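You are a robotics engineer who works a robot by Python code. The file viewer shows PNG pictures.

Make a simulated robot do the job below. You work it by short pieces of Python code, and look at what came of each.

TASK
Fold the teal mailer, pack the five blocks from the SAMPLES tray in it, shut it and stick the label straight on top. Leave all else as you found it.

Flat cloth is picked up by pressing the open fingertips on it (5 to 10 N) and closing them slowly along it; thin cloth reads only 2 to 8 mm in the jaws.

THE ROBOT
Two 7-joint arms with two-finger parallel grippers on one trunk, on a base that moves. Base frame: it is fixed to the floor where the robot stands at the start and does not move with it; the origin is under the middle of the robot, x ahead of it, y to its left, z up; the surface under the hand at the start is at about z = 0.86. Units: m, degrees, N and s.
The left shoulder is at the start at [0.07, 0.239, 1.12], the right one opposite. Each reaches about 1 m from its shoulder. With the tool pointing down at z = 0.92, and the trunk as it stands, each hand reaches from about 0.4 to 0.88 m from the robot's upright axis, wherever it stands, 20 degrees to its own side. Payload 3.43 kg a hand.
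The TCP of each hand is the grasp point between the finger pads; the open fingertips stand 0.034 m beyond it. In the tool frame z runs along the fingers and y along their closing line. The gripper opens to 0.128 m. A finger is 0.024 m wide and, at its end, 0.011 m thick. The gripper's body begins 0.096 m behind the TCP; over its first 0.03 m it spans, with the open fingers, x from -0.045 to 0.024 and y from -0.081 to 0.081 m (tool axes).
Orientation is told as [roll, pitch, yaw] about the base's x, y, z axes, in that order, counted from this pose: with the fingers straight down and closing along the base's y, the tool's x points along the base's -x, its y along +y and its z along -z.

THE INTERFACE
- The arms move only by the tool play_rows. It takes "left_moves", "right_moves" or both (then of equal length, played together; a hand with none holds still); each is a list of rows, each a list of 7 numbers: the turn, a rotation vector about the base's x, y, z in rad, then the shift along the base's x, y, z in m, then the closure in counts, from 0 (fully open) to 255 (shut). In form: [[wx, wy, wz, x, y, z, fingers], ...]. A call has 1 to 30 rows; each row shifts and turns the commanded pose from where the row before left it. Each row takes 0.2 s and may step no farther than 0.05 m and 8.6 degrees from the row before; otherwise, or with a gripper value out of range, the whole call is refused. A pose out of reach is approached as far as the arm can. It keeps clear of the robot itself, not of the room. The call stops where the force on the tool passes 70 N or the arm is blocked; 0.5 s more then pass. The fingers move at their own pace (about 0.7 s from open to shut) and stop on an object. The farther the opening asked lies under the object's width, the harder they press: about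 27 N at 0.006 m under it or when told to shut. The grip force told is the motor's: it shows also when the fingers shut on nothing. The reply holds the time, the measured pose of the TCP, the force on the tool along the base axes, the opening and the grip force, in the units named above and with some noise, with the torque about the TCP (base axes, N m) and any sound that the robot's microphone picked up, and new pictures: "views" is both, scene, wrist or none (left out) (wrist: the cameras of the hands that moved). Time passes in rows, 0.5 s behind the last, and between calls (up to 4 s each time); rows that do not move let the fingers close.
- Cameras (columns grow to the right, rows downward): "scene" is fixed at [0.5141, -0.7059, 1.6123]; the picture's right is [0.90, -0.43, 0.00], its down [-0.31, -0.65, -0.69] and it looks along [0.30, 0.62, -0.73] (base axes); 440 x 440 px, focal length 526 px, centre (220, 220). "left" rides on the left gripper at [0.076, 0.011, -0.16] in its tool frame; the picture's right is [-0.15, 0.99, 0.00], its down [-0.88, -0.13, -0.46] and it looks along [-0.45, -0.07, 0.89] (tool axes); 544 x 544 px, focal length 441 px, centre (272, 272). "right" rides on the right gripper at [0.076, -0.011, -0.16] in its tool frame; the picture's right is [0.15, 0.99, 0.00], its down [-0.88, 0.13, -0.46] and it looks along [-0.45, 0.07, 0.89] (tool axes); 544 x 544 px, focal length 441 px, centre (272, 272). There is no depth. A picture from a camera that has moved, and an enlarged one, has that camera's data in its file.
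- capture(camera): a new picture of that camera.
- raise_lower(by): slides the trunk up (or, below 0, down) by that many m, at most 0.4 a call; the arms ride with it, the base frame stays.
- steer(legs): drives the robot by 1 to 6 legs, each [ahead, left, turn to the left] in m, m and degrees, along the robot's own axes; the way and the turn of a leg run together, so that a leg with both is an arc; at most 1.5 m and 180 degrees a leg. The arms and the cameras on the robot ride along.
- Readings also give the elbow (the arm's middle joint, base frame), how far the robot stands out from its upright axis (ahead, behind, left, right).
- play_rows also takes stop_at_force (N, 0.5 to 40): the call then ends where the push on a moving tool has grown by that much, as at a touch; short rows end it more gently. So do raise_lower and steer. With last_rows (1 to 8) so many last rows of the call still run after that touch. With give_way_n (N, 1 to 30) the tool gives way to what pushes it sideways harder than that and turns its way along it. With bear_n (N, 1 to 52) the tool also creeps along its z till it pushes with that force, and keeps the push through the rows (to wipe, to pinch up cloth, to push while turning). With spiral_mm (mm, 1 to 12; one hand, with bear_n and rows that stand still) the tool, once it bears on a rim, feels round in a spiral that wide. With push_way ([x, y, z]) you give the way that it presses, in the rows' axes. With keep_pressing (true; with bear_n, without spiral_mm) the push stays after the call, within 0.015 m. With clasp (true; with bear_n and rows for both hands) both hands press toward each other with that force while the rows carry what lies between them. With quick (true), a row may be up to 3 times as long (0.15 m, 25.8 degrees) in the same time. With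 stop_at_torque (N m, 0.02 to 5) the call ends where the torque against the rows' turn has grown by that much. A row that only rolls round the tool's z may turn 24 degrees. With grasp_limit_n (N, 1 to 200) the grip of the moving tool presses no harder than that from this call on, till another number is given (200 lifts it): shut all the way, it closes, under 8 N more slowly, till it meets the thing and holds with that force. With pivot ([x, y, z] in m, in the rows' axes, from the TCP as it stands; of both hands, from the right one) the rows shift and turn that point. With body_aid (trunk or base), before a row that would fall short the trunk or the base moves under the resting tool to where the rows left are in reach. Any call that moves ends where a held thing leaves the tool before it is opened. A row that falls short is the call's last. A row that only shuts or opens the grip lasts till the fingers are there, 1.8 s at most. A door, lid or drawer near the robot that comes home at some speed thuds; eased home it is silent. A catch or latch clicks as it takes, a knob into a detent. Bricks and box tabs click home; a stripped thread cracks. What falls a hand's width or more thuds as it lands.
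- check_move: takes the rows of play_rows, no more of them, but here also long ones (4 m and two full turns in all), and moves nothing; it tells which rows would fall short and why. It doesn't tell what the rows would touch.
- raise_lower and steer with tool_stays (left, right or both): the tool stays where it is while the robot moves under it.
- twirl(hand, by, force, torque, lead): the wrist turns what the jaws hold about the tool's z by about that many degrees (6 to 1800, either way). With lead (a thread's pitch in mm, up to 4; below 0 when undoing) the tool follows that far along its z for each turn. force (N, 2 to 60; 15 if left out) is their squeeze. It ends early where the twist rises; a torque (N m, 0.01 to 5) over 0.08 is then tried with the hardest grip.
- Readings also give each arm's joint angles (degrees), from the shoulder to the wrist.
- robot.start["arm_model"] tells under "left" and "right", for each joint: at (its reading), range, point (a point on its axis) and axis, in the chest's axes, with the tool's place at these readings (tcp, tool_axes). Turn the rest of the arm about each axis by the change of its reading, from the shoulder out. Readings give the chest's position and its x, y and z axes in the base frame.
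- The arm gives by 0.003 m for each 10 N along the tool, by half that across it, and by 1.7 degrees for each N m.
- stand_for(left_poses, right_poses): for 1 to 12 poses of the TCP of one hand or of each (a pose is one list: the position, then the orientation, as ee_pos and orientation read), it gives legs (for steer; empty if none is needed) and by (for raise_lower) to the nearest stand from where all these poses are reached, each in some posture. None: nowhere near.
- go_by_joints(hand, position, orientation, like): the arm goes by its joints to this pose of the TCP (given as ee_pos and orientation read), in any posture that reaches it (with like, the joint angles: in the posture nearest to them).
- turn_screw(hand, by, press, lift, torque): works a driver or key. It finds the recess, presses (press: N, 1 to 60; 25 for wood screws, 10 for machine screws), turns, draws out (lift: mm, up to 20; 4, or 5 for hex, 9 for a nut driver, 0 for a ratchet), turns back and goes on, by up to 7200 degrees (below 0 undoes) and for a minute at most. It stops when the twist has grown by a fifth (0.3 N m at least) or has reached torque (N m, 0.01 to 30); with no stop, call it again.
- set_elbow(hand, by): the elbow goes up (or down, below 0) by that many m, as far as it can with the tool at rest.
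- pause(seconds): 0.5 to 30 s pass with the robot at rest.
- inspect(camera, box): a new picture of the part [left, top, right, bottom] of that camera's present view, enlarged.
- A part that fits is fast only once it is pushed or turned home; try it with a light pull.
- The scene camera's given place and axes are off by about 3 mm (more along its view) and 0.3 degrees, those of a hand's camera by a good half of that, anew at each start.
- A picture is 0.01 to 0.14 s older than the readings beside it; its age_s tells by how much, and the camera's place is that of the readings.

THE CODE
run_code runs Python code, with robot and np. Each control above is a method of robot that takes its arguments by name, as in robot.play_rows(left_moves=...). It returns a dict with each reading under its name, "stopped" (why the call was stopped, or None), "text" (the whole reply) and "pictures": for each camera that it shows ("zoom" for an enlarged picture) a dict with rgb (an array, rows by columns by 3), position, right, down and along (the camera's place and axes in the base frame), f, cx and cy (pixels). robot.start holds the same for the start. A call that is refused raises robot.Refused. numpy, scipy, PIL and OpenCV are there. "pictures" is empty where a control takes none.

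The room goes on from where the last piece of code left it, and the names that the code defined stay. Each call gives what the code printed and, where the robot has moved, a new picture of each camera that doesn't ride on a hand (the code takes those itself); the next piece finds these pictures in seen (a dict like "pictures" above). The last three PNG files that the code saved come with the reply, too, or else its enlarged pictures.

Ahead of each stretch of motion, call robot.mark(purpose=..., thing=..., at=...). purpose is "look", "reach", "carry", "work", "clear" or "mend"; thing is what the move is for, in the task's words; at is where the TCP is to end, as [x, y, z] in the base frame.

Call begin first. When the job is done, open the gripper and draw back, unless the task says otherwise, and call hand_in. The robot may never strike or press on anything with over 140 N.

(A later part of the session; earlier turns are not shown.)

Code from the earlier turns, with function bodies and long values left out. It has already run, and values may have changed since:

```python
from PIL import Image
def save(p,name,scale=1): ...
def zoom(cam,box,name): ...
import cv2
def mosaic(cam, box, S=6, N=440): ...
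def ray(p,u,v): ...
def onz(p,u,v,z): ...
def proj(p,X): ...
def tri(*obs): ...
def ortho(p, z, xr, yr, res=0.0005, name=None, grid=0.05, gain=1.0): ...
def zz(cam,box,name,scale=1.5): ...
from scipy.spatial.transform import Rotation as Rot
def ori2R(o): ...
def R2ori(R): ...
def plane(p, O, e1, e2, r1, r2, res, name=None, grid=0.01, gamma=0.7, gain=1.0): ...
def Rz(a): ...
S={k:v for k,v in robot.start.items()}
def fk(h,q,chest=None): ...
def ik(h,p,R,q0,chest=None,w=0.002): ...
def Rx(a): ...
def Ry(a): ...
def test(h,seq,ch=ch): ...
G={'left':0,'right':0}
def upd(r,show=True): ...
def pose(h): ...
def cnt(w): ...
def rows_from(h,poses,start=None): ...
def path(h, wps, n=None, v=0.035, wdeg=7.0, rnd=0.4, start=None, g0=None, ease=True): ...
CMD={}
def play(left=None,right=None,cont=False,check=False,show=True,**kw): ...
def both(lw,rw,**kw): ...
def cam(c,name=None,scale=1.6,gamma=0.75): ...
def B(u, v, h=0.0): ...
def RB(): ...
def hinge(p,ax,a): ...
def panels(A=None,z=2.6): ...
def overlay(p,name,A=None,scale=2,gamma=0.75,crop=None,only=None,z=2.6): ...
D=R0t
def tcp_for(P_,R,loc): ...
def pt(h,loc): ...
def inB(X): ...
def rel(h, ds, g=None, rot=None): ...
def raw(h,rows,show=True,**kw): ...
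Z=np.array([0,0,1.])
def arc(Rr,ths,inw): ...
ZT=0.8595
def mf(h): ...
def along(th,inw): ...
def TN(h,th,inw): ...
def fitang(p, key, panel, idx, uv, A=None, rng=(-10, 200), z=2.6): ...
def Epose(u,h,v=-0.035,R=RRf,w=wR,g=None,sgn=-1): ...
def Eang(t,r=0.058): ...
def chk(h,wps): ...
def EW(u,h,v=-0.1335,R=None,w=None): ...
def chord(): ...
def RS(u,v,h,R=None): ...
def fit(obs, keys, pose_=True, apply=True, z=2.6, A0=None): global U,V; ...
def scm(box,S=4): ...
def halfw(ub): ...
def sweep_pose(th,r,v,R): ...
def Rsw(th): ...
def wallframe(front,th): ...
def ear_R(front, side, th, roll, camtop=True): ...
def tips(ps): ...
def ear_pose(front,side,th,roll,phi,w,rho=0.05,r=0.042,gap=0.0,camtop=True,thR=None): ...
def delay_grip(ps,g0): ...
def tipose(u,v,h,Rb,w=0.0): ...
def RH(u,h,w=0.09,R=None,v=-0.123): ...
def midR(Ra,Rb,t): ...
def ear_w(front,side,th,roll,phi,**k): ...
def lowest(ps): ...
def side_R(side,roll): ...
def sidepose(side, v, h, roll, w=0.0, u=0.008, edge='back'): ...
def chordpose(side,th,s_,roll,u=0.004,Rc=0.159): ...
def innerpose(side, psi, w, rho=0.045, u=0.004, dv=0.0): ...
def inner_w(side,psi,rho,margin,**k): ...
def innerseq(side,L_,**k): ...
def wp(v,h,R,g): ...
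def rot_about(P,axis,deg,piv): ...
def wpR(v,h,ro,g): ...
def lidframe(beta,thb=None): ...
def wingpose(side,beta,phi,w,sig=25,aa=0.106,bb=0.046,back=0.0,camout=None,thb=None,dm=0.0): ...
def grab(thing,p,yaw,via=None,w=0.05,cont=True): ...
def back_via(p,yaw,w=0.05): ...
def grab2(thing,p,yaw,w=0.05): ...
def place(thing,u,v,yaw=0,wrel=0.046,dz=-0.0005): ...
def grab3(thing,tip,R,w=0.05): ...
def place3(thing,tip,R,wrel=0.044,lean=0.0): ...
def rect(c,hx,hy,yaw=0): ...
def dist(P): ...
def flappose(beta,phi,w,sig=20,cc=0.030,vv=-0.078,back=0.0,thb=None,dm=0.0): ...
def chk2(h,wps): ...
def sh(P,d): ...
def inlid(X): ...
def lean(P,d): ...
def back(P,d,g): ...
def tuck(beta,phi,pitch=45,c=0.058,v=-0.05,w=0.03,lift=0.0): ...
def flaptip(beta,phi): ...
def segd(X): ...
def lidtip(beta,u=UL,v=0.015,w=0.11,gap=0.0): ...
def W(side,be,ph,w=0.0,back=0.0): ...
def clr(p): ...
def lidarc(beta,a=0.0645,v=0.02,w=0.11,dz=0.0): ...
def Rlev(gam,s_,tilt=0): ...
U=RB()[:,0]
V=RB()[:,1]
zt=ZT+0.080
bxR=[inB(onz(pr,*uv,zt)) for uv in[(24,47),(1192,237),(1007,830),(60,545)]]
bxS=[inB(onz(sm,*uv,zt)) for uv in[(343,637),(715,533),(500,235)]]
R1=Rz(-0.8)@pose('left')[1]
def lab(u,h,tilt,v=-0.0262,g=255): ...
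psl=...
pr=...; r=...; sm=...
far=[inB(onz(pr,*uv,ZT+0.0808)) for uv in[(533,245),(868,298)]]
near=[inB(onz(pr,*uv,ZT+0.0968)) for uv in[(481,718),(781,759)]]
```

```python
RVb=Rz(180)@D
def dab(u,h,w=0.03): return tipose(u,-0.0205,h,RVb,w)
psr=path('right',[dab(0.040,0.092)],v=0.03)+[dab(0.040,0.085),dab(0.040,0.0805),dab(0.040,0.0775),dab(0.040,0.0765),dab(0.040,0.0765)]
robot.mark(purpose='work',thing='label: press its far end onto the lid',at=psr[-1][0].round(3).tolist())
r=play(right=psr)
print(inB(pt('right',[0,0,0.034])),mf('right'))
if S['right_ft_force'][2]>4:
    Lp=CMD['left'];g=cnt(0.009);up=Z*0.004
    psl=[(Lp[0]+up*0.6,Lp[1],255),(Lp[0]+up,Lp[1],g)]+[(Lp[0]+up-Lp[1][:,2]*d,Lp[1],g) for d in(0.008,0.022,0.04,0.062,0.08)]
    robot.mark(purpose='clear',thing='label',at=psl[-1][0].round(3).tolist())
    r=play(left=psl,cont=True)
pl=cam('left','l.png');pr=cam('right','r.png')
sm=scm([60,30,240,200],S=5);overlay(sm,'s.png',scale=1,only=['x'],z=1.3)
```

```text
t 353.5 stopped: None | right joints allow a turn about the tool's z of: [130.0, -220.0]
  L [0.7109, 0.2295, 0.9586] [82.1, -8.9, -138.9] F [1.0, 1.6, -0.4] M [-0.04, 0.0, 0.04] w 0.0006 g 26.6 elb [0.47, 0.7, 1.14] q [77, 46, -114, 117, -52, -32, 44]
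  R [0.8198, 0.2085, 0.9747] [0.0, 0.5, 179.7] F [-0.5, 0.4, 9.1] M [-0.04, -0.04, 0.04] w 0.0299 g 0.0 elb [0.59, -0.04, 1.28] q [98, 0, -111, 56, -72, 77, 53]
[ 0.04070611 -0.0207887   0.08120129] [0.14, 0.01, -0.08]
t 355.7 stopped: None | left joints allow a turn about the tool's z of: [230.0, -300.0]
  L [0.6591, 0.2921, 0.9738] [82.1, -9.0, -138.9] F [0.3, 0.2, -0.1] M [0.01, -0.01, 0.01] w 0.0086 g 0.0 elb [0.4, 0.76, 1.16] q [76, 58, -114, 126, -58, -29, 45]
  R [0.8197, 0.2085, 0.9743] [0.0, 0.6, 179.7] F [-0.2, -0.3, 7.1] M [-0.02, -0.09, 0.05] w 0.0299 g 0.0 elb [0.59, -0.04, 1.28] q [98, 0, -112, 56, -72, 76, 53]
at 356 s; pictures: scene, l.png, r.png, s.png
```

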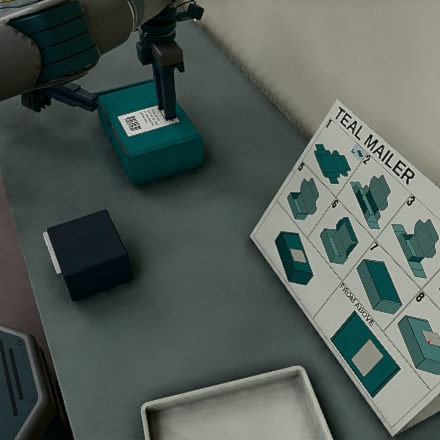

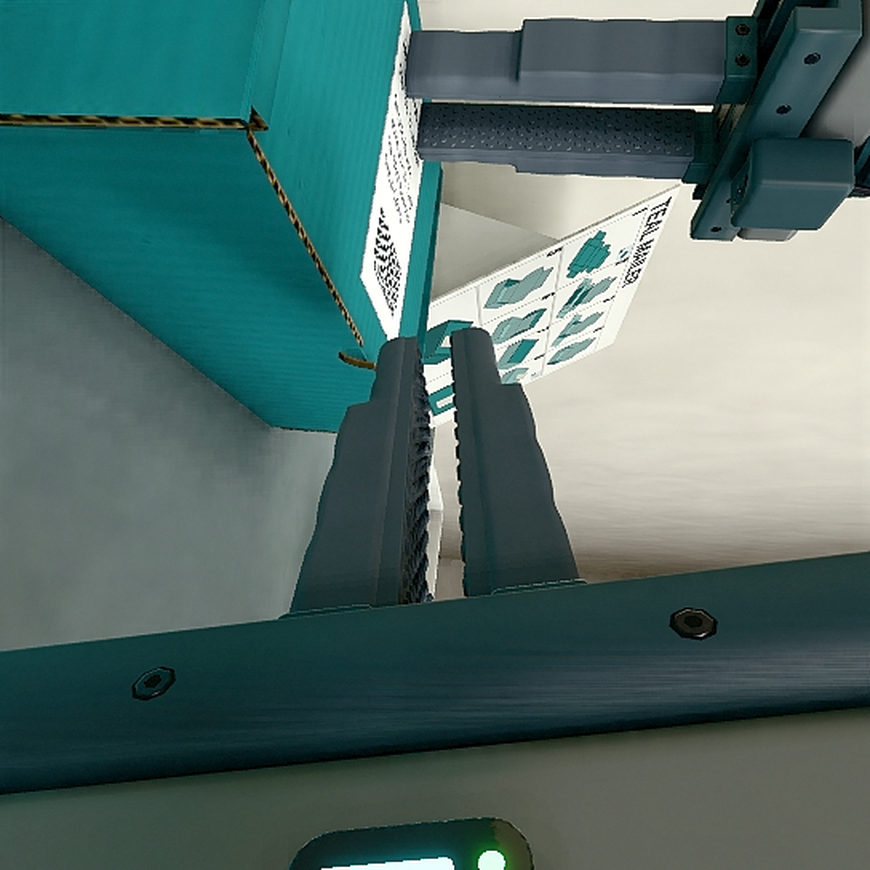

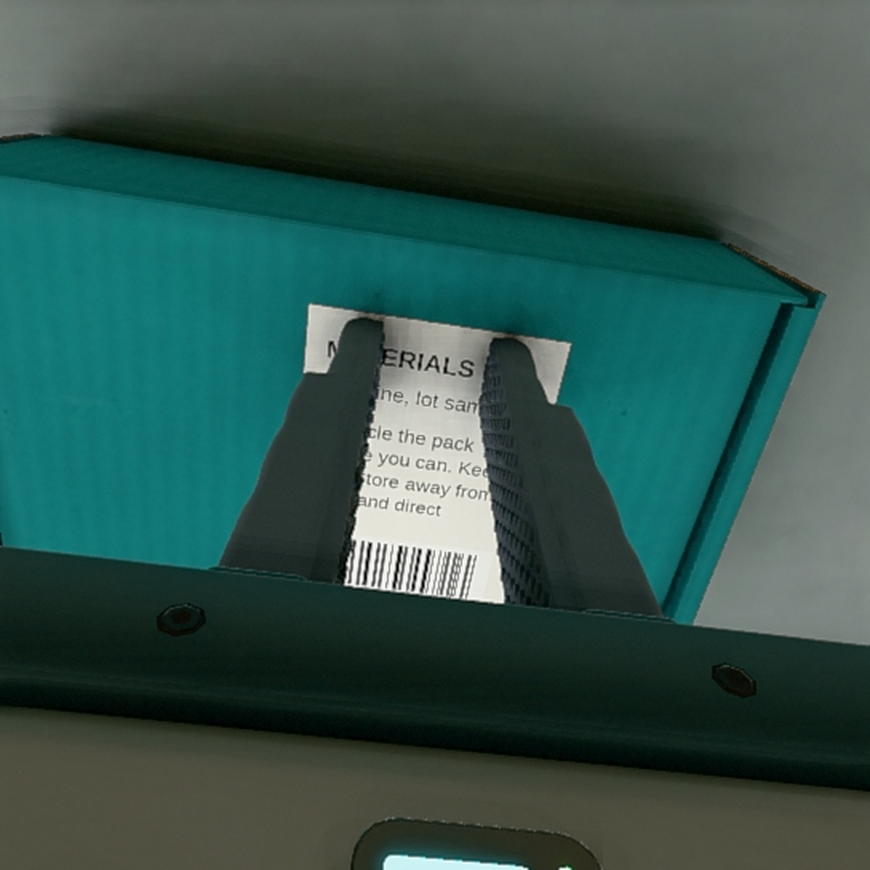

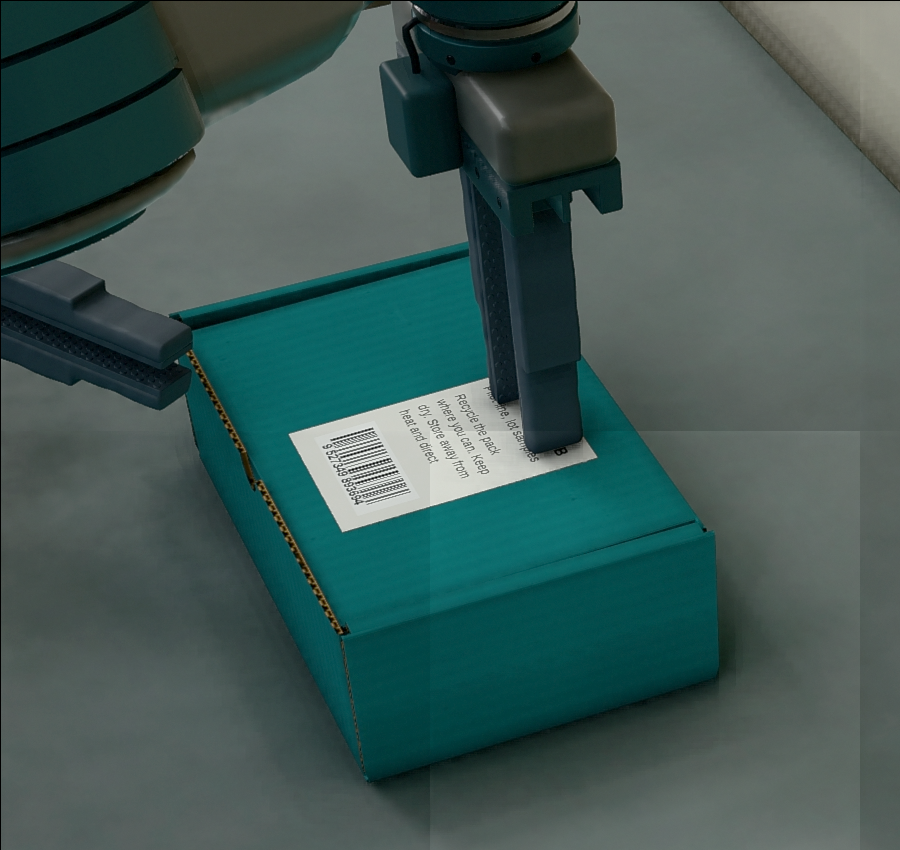

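```python
def hop(u0,u1,h1): return [dab(u0,0.084),dab(u0+(u1-u0)*0.25,0.093),dab(u0+(u1-u0)*0.8,0.093),dab(u1,0.086),dab(u1,0.080),dab(u1,h1),dab(u1,h1),dab(u1,h1)]
psr=[dab(0.040,0.0752),dab(0.040,0.0752),dab(0.040,0.0752)]+hop(0.040,0.0,0.0745)
robot.mark(purpose='work',thing='label: press its middle onto the lid',at=psr[-1][0].round(3).tolist())
r=play(right=psr,cont=True);print(inB(pt('right',[0,0,0.034])),mf('right'))
psr=hop(0.0,-0.040,0.0735)
robot.mark(purpose='work',thing='label: press its near end onto the lid',at=psr[-1][0].round(3).tolist())
r=play(right=psr,cont=True);print(inB(pt('right',[0,0,0.034])),mf('right'))
pl=cam('left','l.png')
sm=scm([60,30,240,200],S=5);overlay(sm,'s.png',scale=1,only=['x'],z=1.3)
```

```text
t 357.9 stopped: None | right joints allow a turn about the tool's z of: [120.0, -230.0]
  L [0.6589, 0.2921, 0.9739] [82.1, -8.9, -138.9] F [0.9, 0.9, -0.5] M [-0.02, 0.03, 0.01] w 0.0086 g 0.0 elb [0.4, 0.76, 1.16] q [76, 58, -114, 126, -58, -29, 45]
  R [0.7775, 0.2095, 0.9724] [0.0, 0.6, 179.6] F [-0.8, -0.3, 9.4] M [-0.05, -0.07, 0.02] w 0.0299 g 0.1 elb [0.59, -0.07, 1.29] q [100, 3, -112, 69, -73, 74, 62]
[-0.00153921 -0.02001082  0.07890186] [-0.36, -0.06, 7.82]
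t 359.6 stopped: None | right joints allow a turn about the tool's z of: [120.0, -240.0]
  L [0.6589, 0.2921, 0.9738] [82.1, -8.9, -138.9] F [0.5, -1.1, 0.0] M [0.04, -0.03, 0.03] w 0.0086 g 0.0 elb [0.4, 0.76, 1.16] q [76, 58, -114, 126, -58, -29, 45]
  R [0.739, 0.2078, 0.9712] [-0.1, 0.7, 179.6] F [-0.5, -0.3, 9.0] M [-0.03, -0.13, -0.04] w 0.0299 g 0.1 elb [0.58, -0.08, 1.31] q [102, 5, -114, 79, -74, 71, 69]
[-0.03997034 -0.02185314  0.07770259] [0.44, -0.12, 7.33]
at 360 s; pictures: scene, l.png, s.png
```

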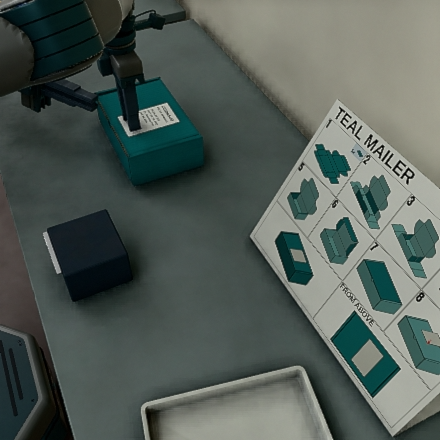

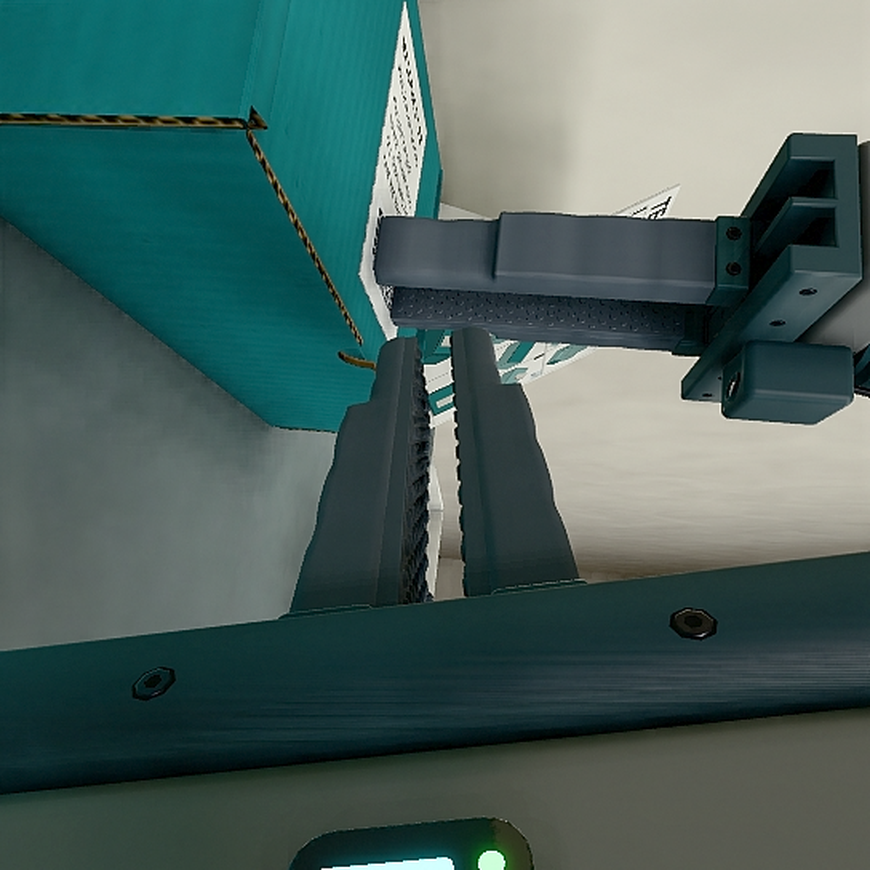

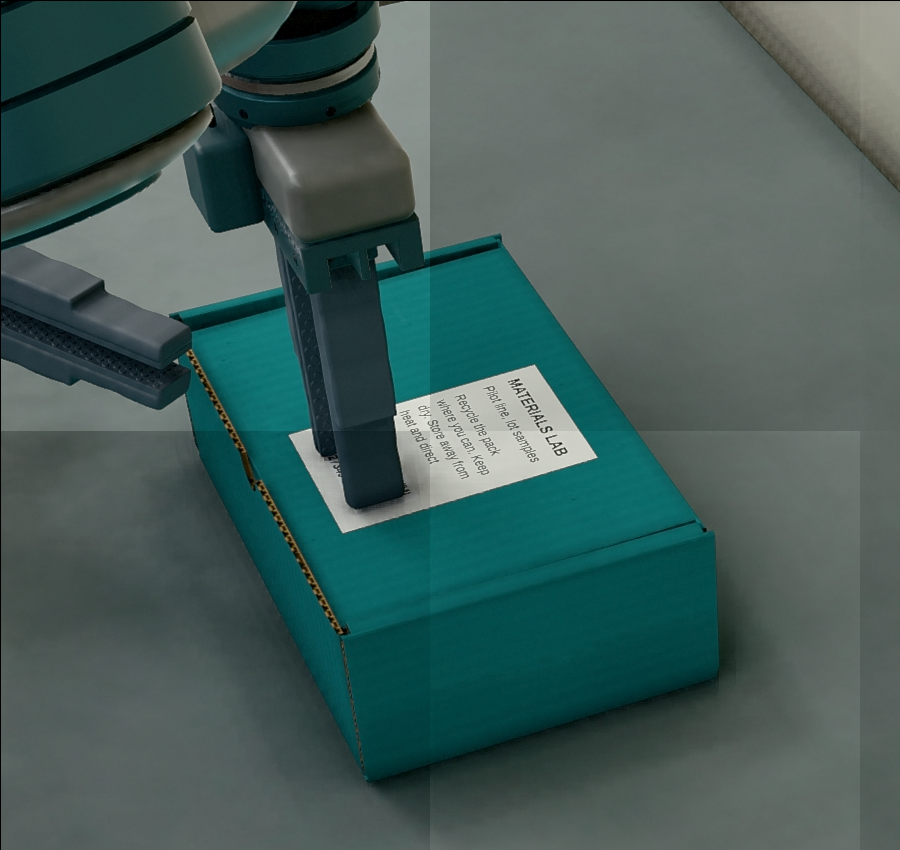

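```python
A0=scm([110,90,210,180],S=6)
psr=[dab(-0.040,0.0750),dab(-0.040,0.0758),dab(-0.042,0.0758),dab(-0.0445,0.0758),dab(-0.0445,0.0758)]
robot.mark(purpose='work',thing='label: light rub to check that it sticks',at=psr[-1][0].round(3).tolist())
r=play(right=psr,cont=True);print(inB(pt('right',[0,0,0.034])))
A1=scm([110,90,210,180],S=6)
g0=cv2.cvtColor(A0['rgb'],cv2.COLOR_RGB2GRAY).astype(np.float32);g1=cv2.cvtColor(A1['rgb'],cv2.COLOR_RGB2GRAY).astype(np.float32)
def shift(b):
    l,t,r_,bt_=b;T=g0[t:bt_,l:r_];M=cv2.matchTemplate(g1[t-20:bt_+20,l-20:r_+20],T,cv2.TM_CCOEFF_NORMED);y,x=np.unravel_index(M.argmax(),M.shape);return x-20,y-20,round(float(M.max()),2)
print('label text',shift((280,100,420,190)),'box corner back',shift((500,230,575,300)),'box corner front',shift((80,370,150,430)),'finger',shift((105,190,190,260)))
Image.fromarray((255*(np.hstack([A0['rgb'],A1['rgb']])/255.)**0.75).astype(np.uint8)).save('s.png')
```

```text
t 360.9 stopped: None | right joints allow a turn about the tool's z of: [120.0, -240.0]
  L [0.6593, 0.292, 0.9737] [82.1, -8.9, -138.9] F [-0.2, 0.2, 0.0] M [0.03, 0.02, 0.04] w 0.0086 g 0.0 elb [0.4, 0.76, 1.16] q [76, 58, -114, 126, -58, -29, 45]
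  R [0.7363, 0.2088, 0.9712] [-0.1, 0.6, 179.7] F [1.7, 0.0, 5.3] M [0.0, -0.13, 0.01] w 0.0299 g 0.1 elb [0.58, -0.08, 1.31] q [102, 6, -114, 80, -74, 70, 70]
[-0.04273498 -0.02086657  0.07770192]
label text (np.int64(-1), np.int64(0), 0.98) box corner back (np.int64(0), np.int64(0), 0.9) box corner front (np.int64(-1), np.int64(1), 0.95) finger (np.int64(-9), np.int64(2), 0.97)
at 361 s; pictures: scene, s.png
```

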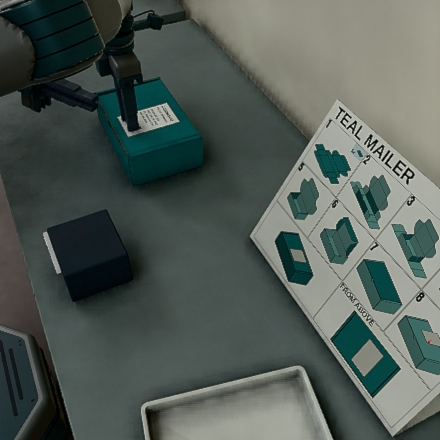

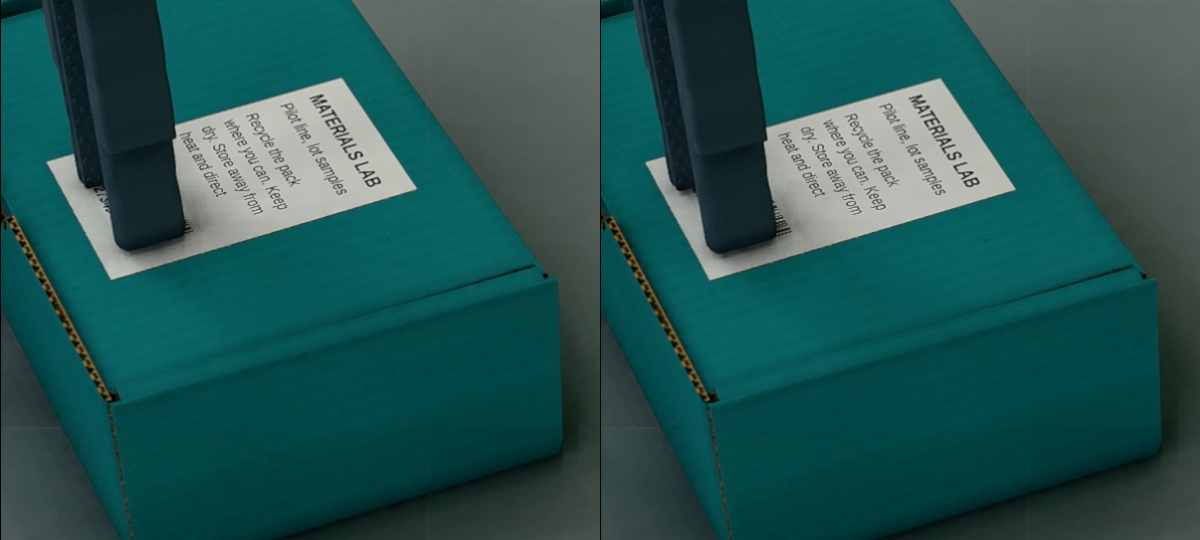

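```python
gq=int(round(G['right']))
ds=[0,0,0.008,0.016,0.018,0.018,0.016,0.010,0]
rows=[[0,0,0,*(U*d),gq] for d in ds]
robot.mark(purpose='work',thing='label: smooth it down along its length',at=(pose('right')[0]+U*sum(ds)).round(3).tolist())
r=raw('right',rows,bear_n=14)
print(inB(pt('right',[0,0,0.034])))
sm=scm([60,30,240,200],S=5);overlay(sm,'s.png',scale=1,only=['base'],z=1.3)
```

```text
t 363.1 stopped: None | right joints allow a turn about the tool's z of: [120.0, -220.0]
  L [0.6591, 0.293, 0.9751] [82.2, -8.9, -138.9] F [-0.4, -0.7, 0.2] M [-0.04, 0.0, -0.01] w 0.0086 g 0.2 elb [0.4, 0.76, 1.16] q [76, 58, -114, 125, -58, -29, 45]
  R [0.8185, 0.2094, 0.9707] [-0.1, 0.3, 179.8] F [-4.7, -1.3, 13.5] M [-0.03, 0.03, -0.02] w 0.0299 g 0.0 elb [0.59, -0.03, 1.28] q [97, -1, -112, 55, -71, 76, 53]
[ 0.03928263 -0.01983587  0.07720052]
at 363 s; pictures: scene, s.png
```

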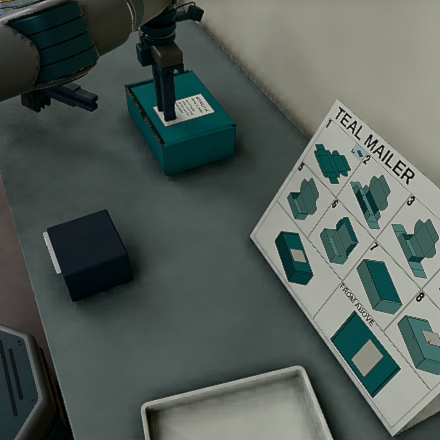

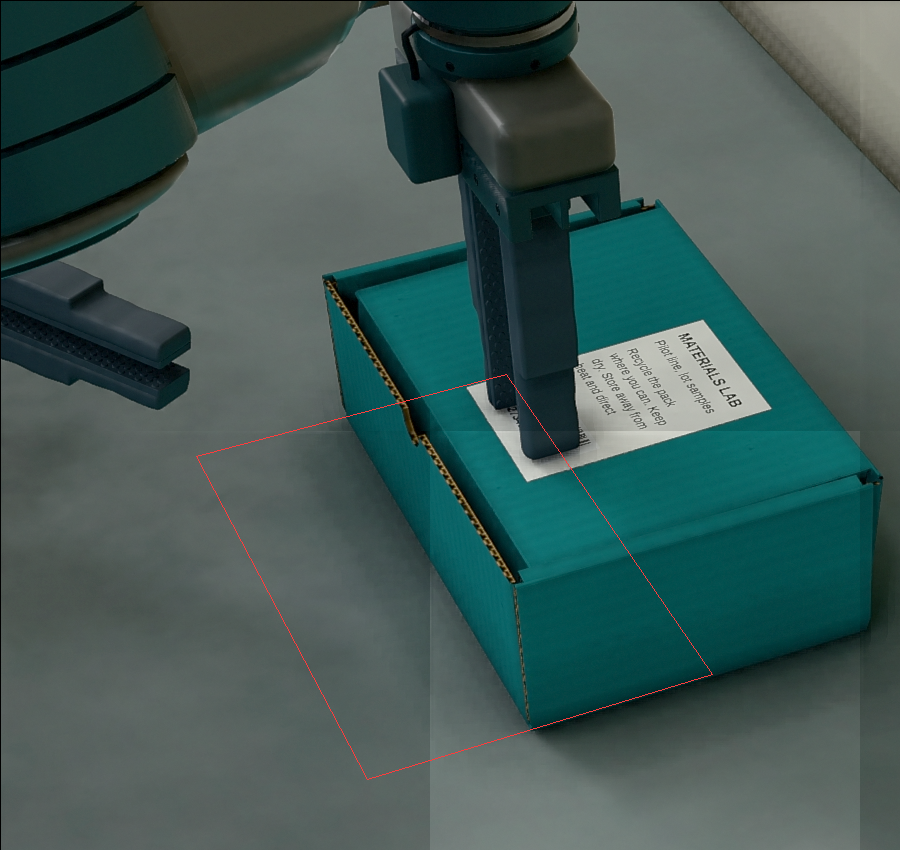

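```python
ds=[0,-0.003,-0.005,-0.005,-0.004,-0.002,0]
rows=[[0,0,0,*(U*d),gq] for d in ds]
robot.mark(purpose='mend',thing='teal mailer: draw the lid forward against the front wall',at=(pose('right')[0]+U*sum(ds)).round(3).tolist())
r=raw('right',rows,bear_n=14)
print(inB(pt('right',[0,0,0.034])))
sm=scm([80,30,260,200],S=5);overlay(sm,'s.png',scale=1,only=['x'],z=1.3);pl=cam('left','l.png')
```

```text
t 364.7 stopped: None | right joints allow a turn about the tool's z of: [120.0, -230.0]
  L [0.66, 0.2931, 0.9734] [82.2, -9.0, -138.8] F [-0.3, -0.1, 0.3] M [0.02, -0.01, 0.0] w 0.0086 g 0.0 elb [0.4, 0.76, 1.16] q [76, 58, -114, 126, -58, -29, 45]
  R [0.8043, 0.2076, 0.9706] [0.0, 1.2, 179.6] F [6.2, 0.4, 13.1] M [-0.05, -0.39, 0.02] w 0.0298 g 0.1 elb [0.59, -0.05, 1.29] q [99, 1, -112, 62, -73, 74, 57]
[ 0.02562637 -0.02177109  0.07710746]
at 365 s; pictures: scene, s.png, l.png
```

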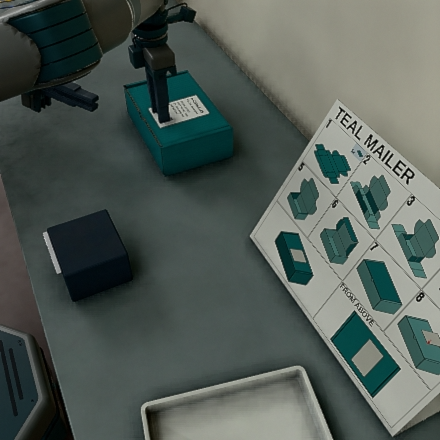

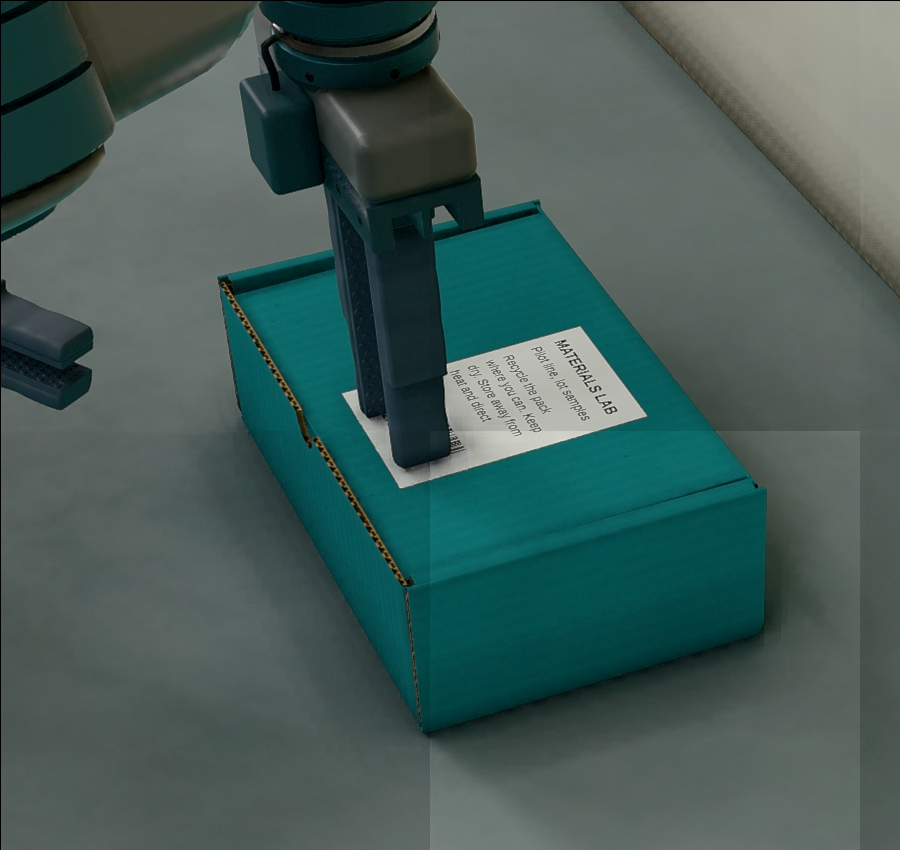

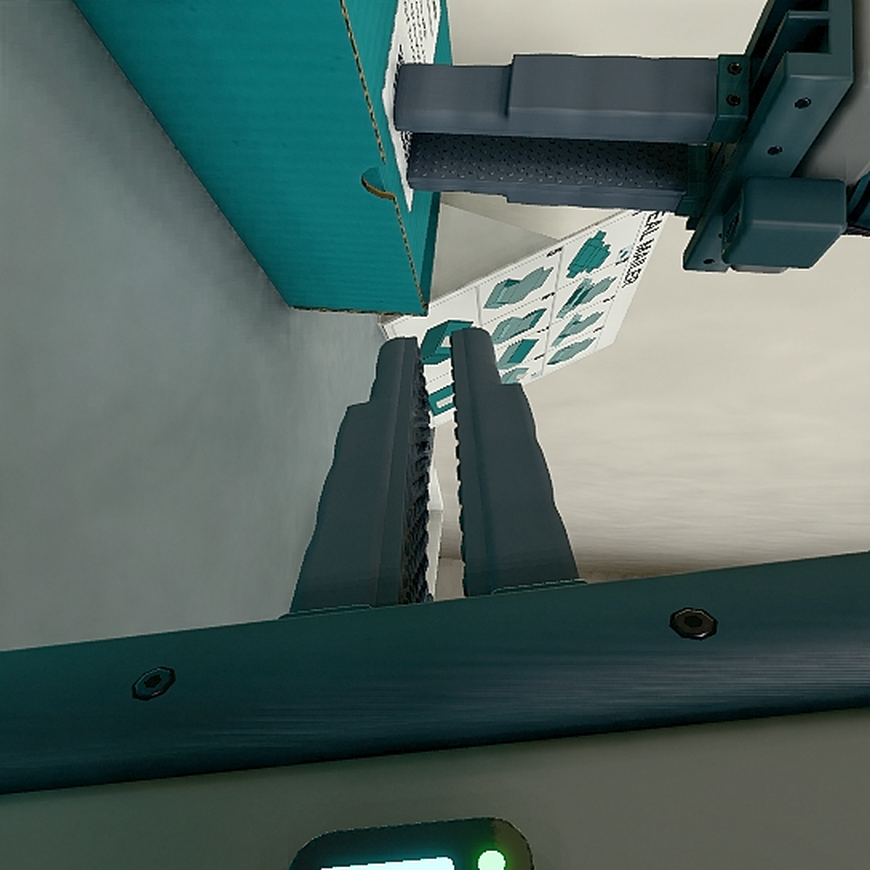

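```python
pR,RR=pose('right');pL,RL=pose('left')
endR=np.array([0.66,0.10,1.12])
psr=[(pR+Z*0.008,RR,G['right'])]+path('right',[(pR+Z*0.07,RR,cnt(0.06)),(endR,RR,0)],start=(pR+Z*0.008,RR),v=0.035)
psl=path('left',[(np.array([0.635,0.40,1.03]),RL,0)],n=len(psr)-2)
r=play(left=psl,right=psr,check=True)
if 'every row' in r['text']:
    robot.mark(purpose='clear',thing='teal mailer, shut and labelled',at=endR.tolist())
    r=play(left=psl,right=psr)
    r=upd(robot.pause(seconds=3))
    sm=scm([110,50,260,190],S=6);overlay(sm,'s.png',scale=1,only=['x'],z=1.3);pl=cam('left','l.png')
    plane(sm,np.array([0,0,ZT+0.079]),[0,-1,0],[-1,0,0],(-0.38,-0.08),(-0.95,-0.745),0.0003,name='o.png',grid=0)
```

```text
CHECK 10 rows: every row is in reach
t 367.5 stopped: None | left joints allow a turn about the tool's z of: [240.0, -100.0] / right joints allow a turn about the tool's z of: [120.0, -250.0]
  L [0.6348, 0.399, 1.0299] [82.2, -8.9, -138.8] F [0.1, -0.5, -0.3] M [-0.02, -0.01, 0.03] w 0.1275 g 0.1 elb [0.28, 0.82, 1.19] q [75, 77, -105, 129, -86, -14, 74]
  R [0.6555, 0.0991, 1.1135] [-0.1, 0.3, 179.5] F [0.4, 0.1, 0.5] M [-0.01, -0.02, 0.02] w 0.128 g 0.1 elb [0.53, -0.21, 1.41] q [117, 24, -108, 103, -68, 78, 74]
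t 370.5 stopped: None | 
  L [0.6348, 0.3989, 1.03] [82.2, -8.9, -138.8] F [0.1, -0.9, 0.5] M [-0.01, 0.03, 0.02] w 0.1275 g 0.0 elb [0.28, 0.82, 1.19] q [75, 77, -105, 129, -86, -14, 74]
  R [0.6557, 0.1012, 1.113] [-0.1, 0.3, 179.5] F [-0.2, -0.6, 0.4] M [-0.01, -0.01, -0.01] w 0.128 g 0.0 elb [0.53, -0.21, 1.41] q [117, 23, -108, 103, -68, 78, 74]
at 370 s; pictures: scene, s.png, l.png, o.png
```

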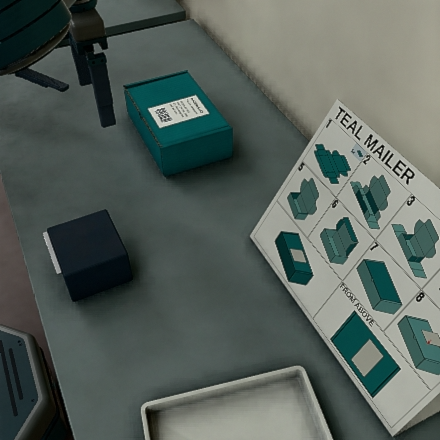

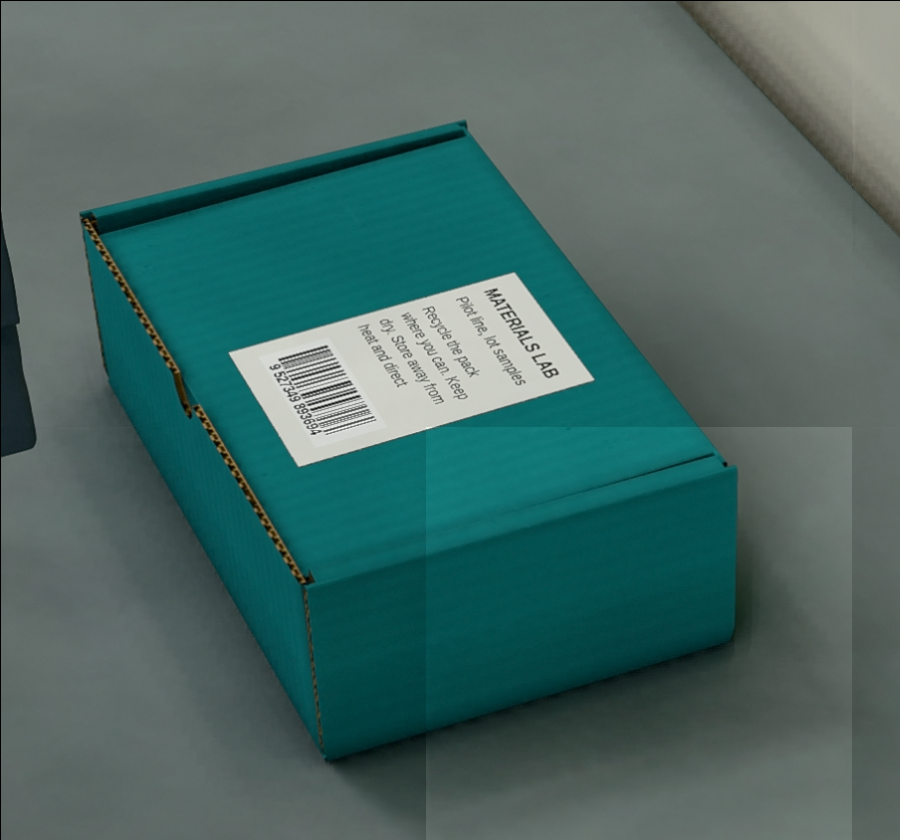

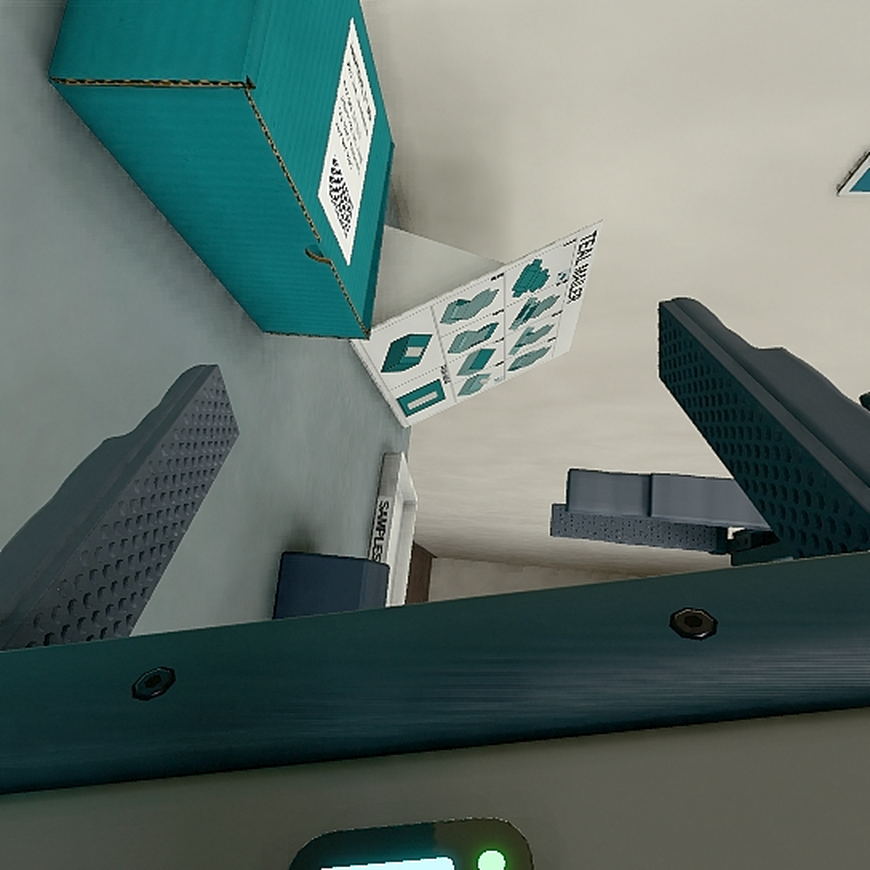

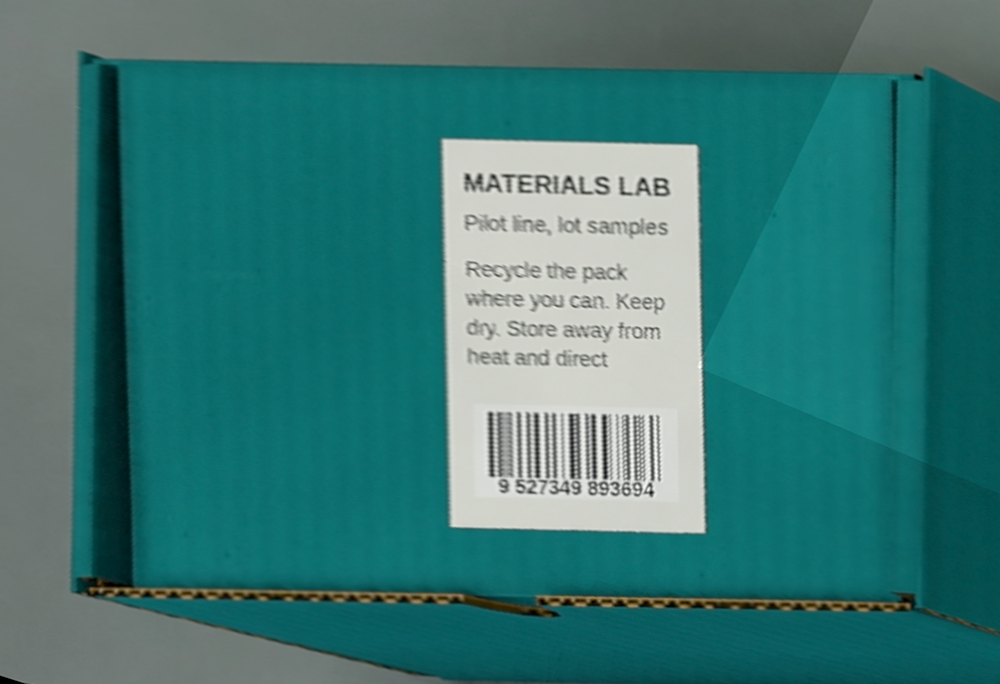

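Request:
hand_in()

```text
Handed in.
```

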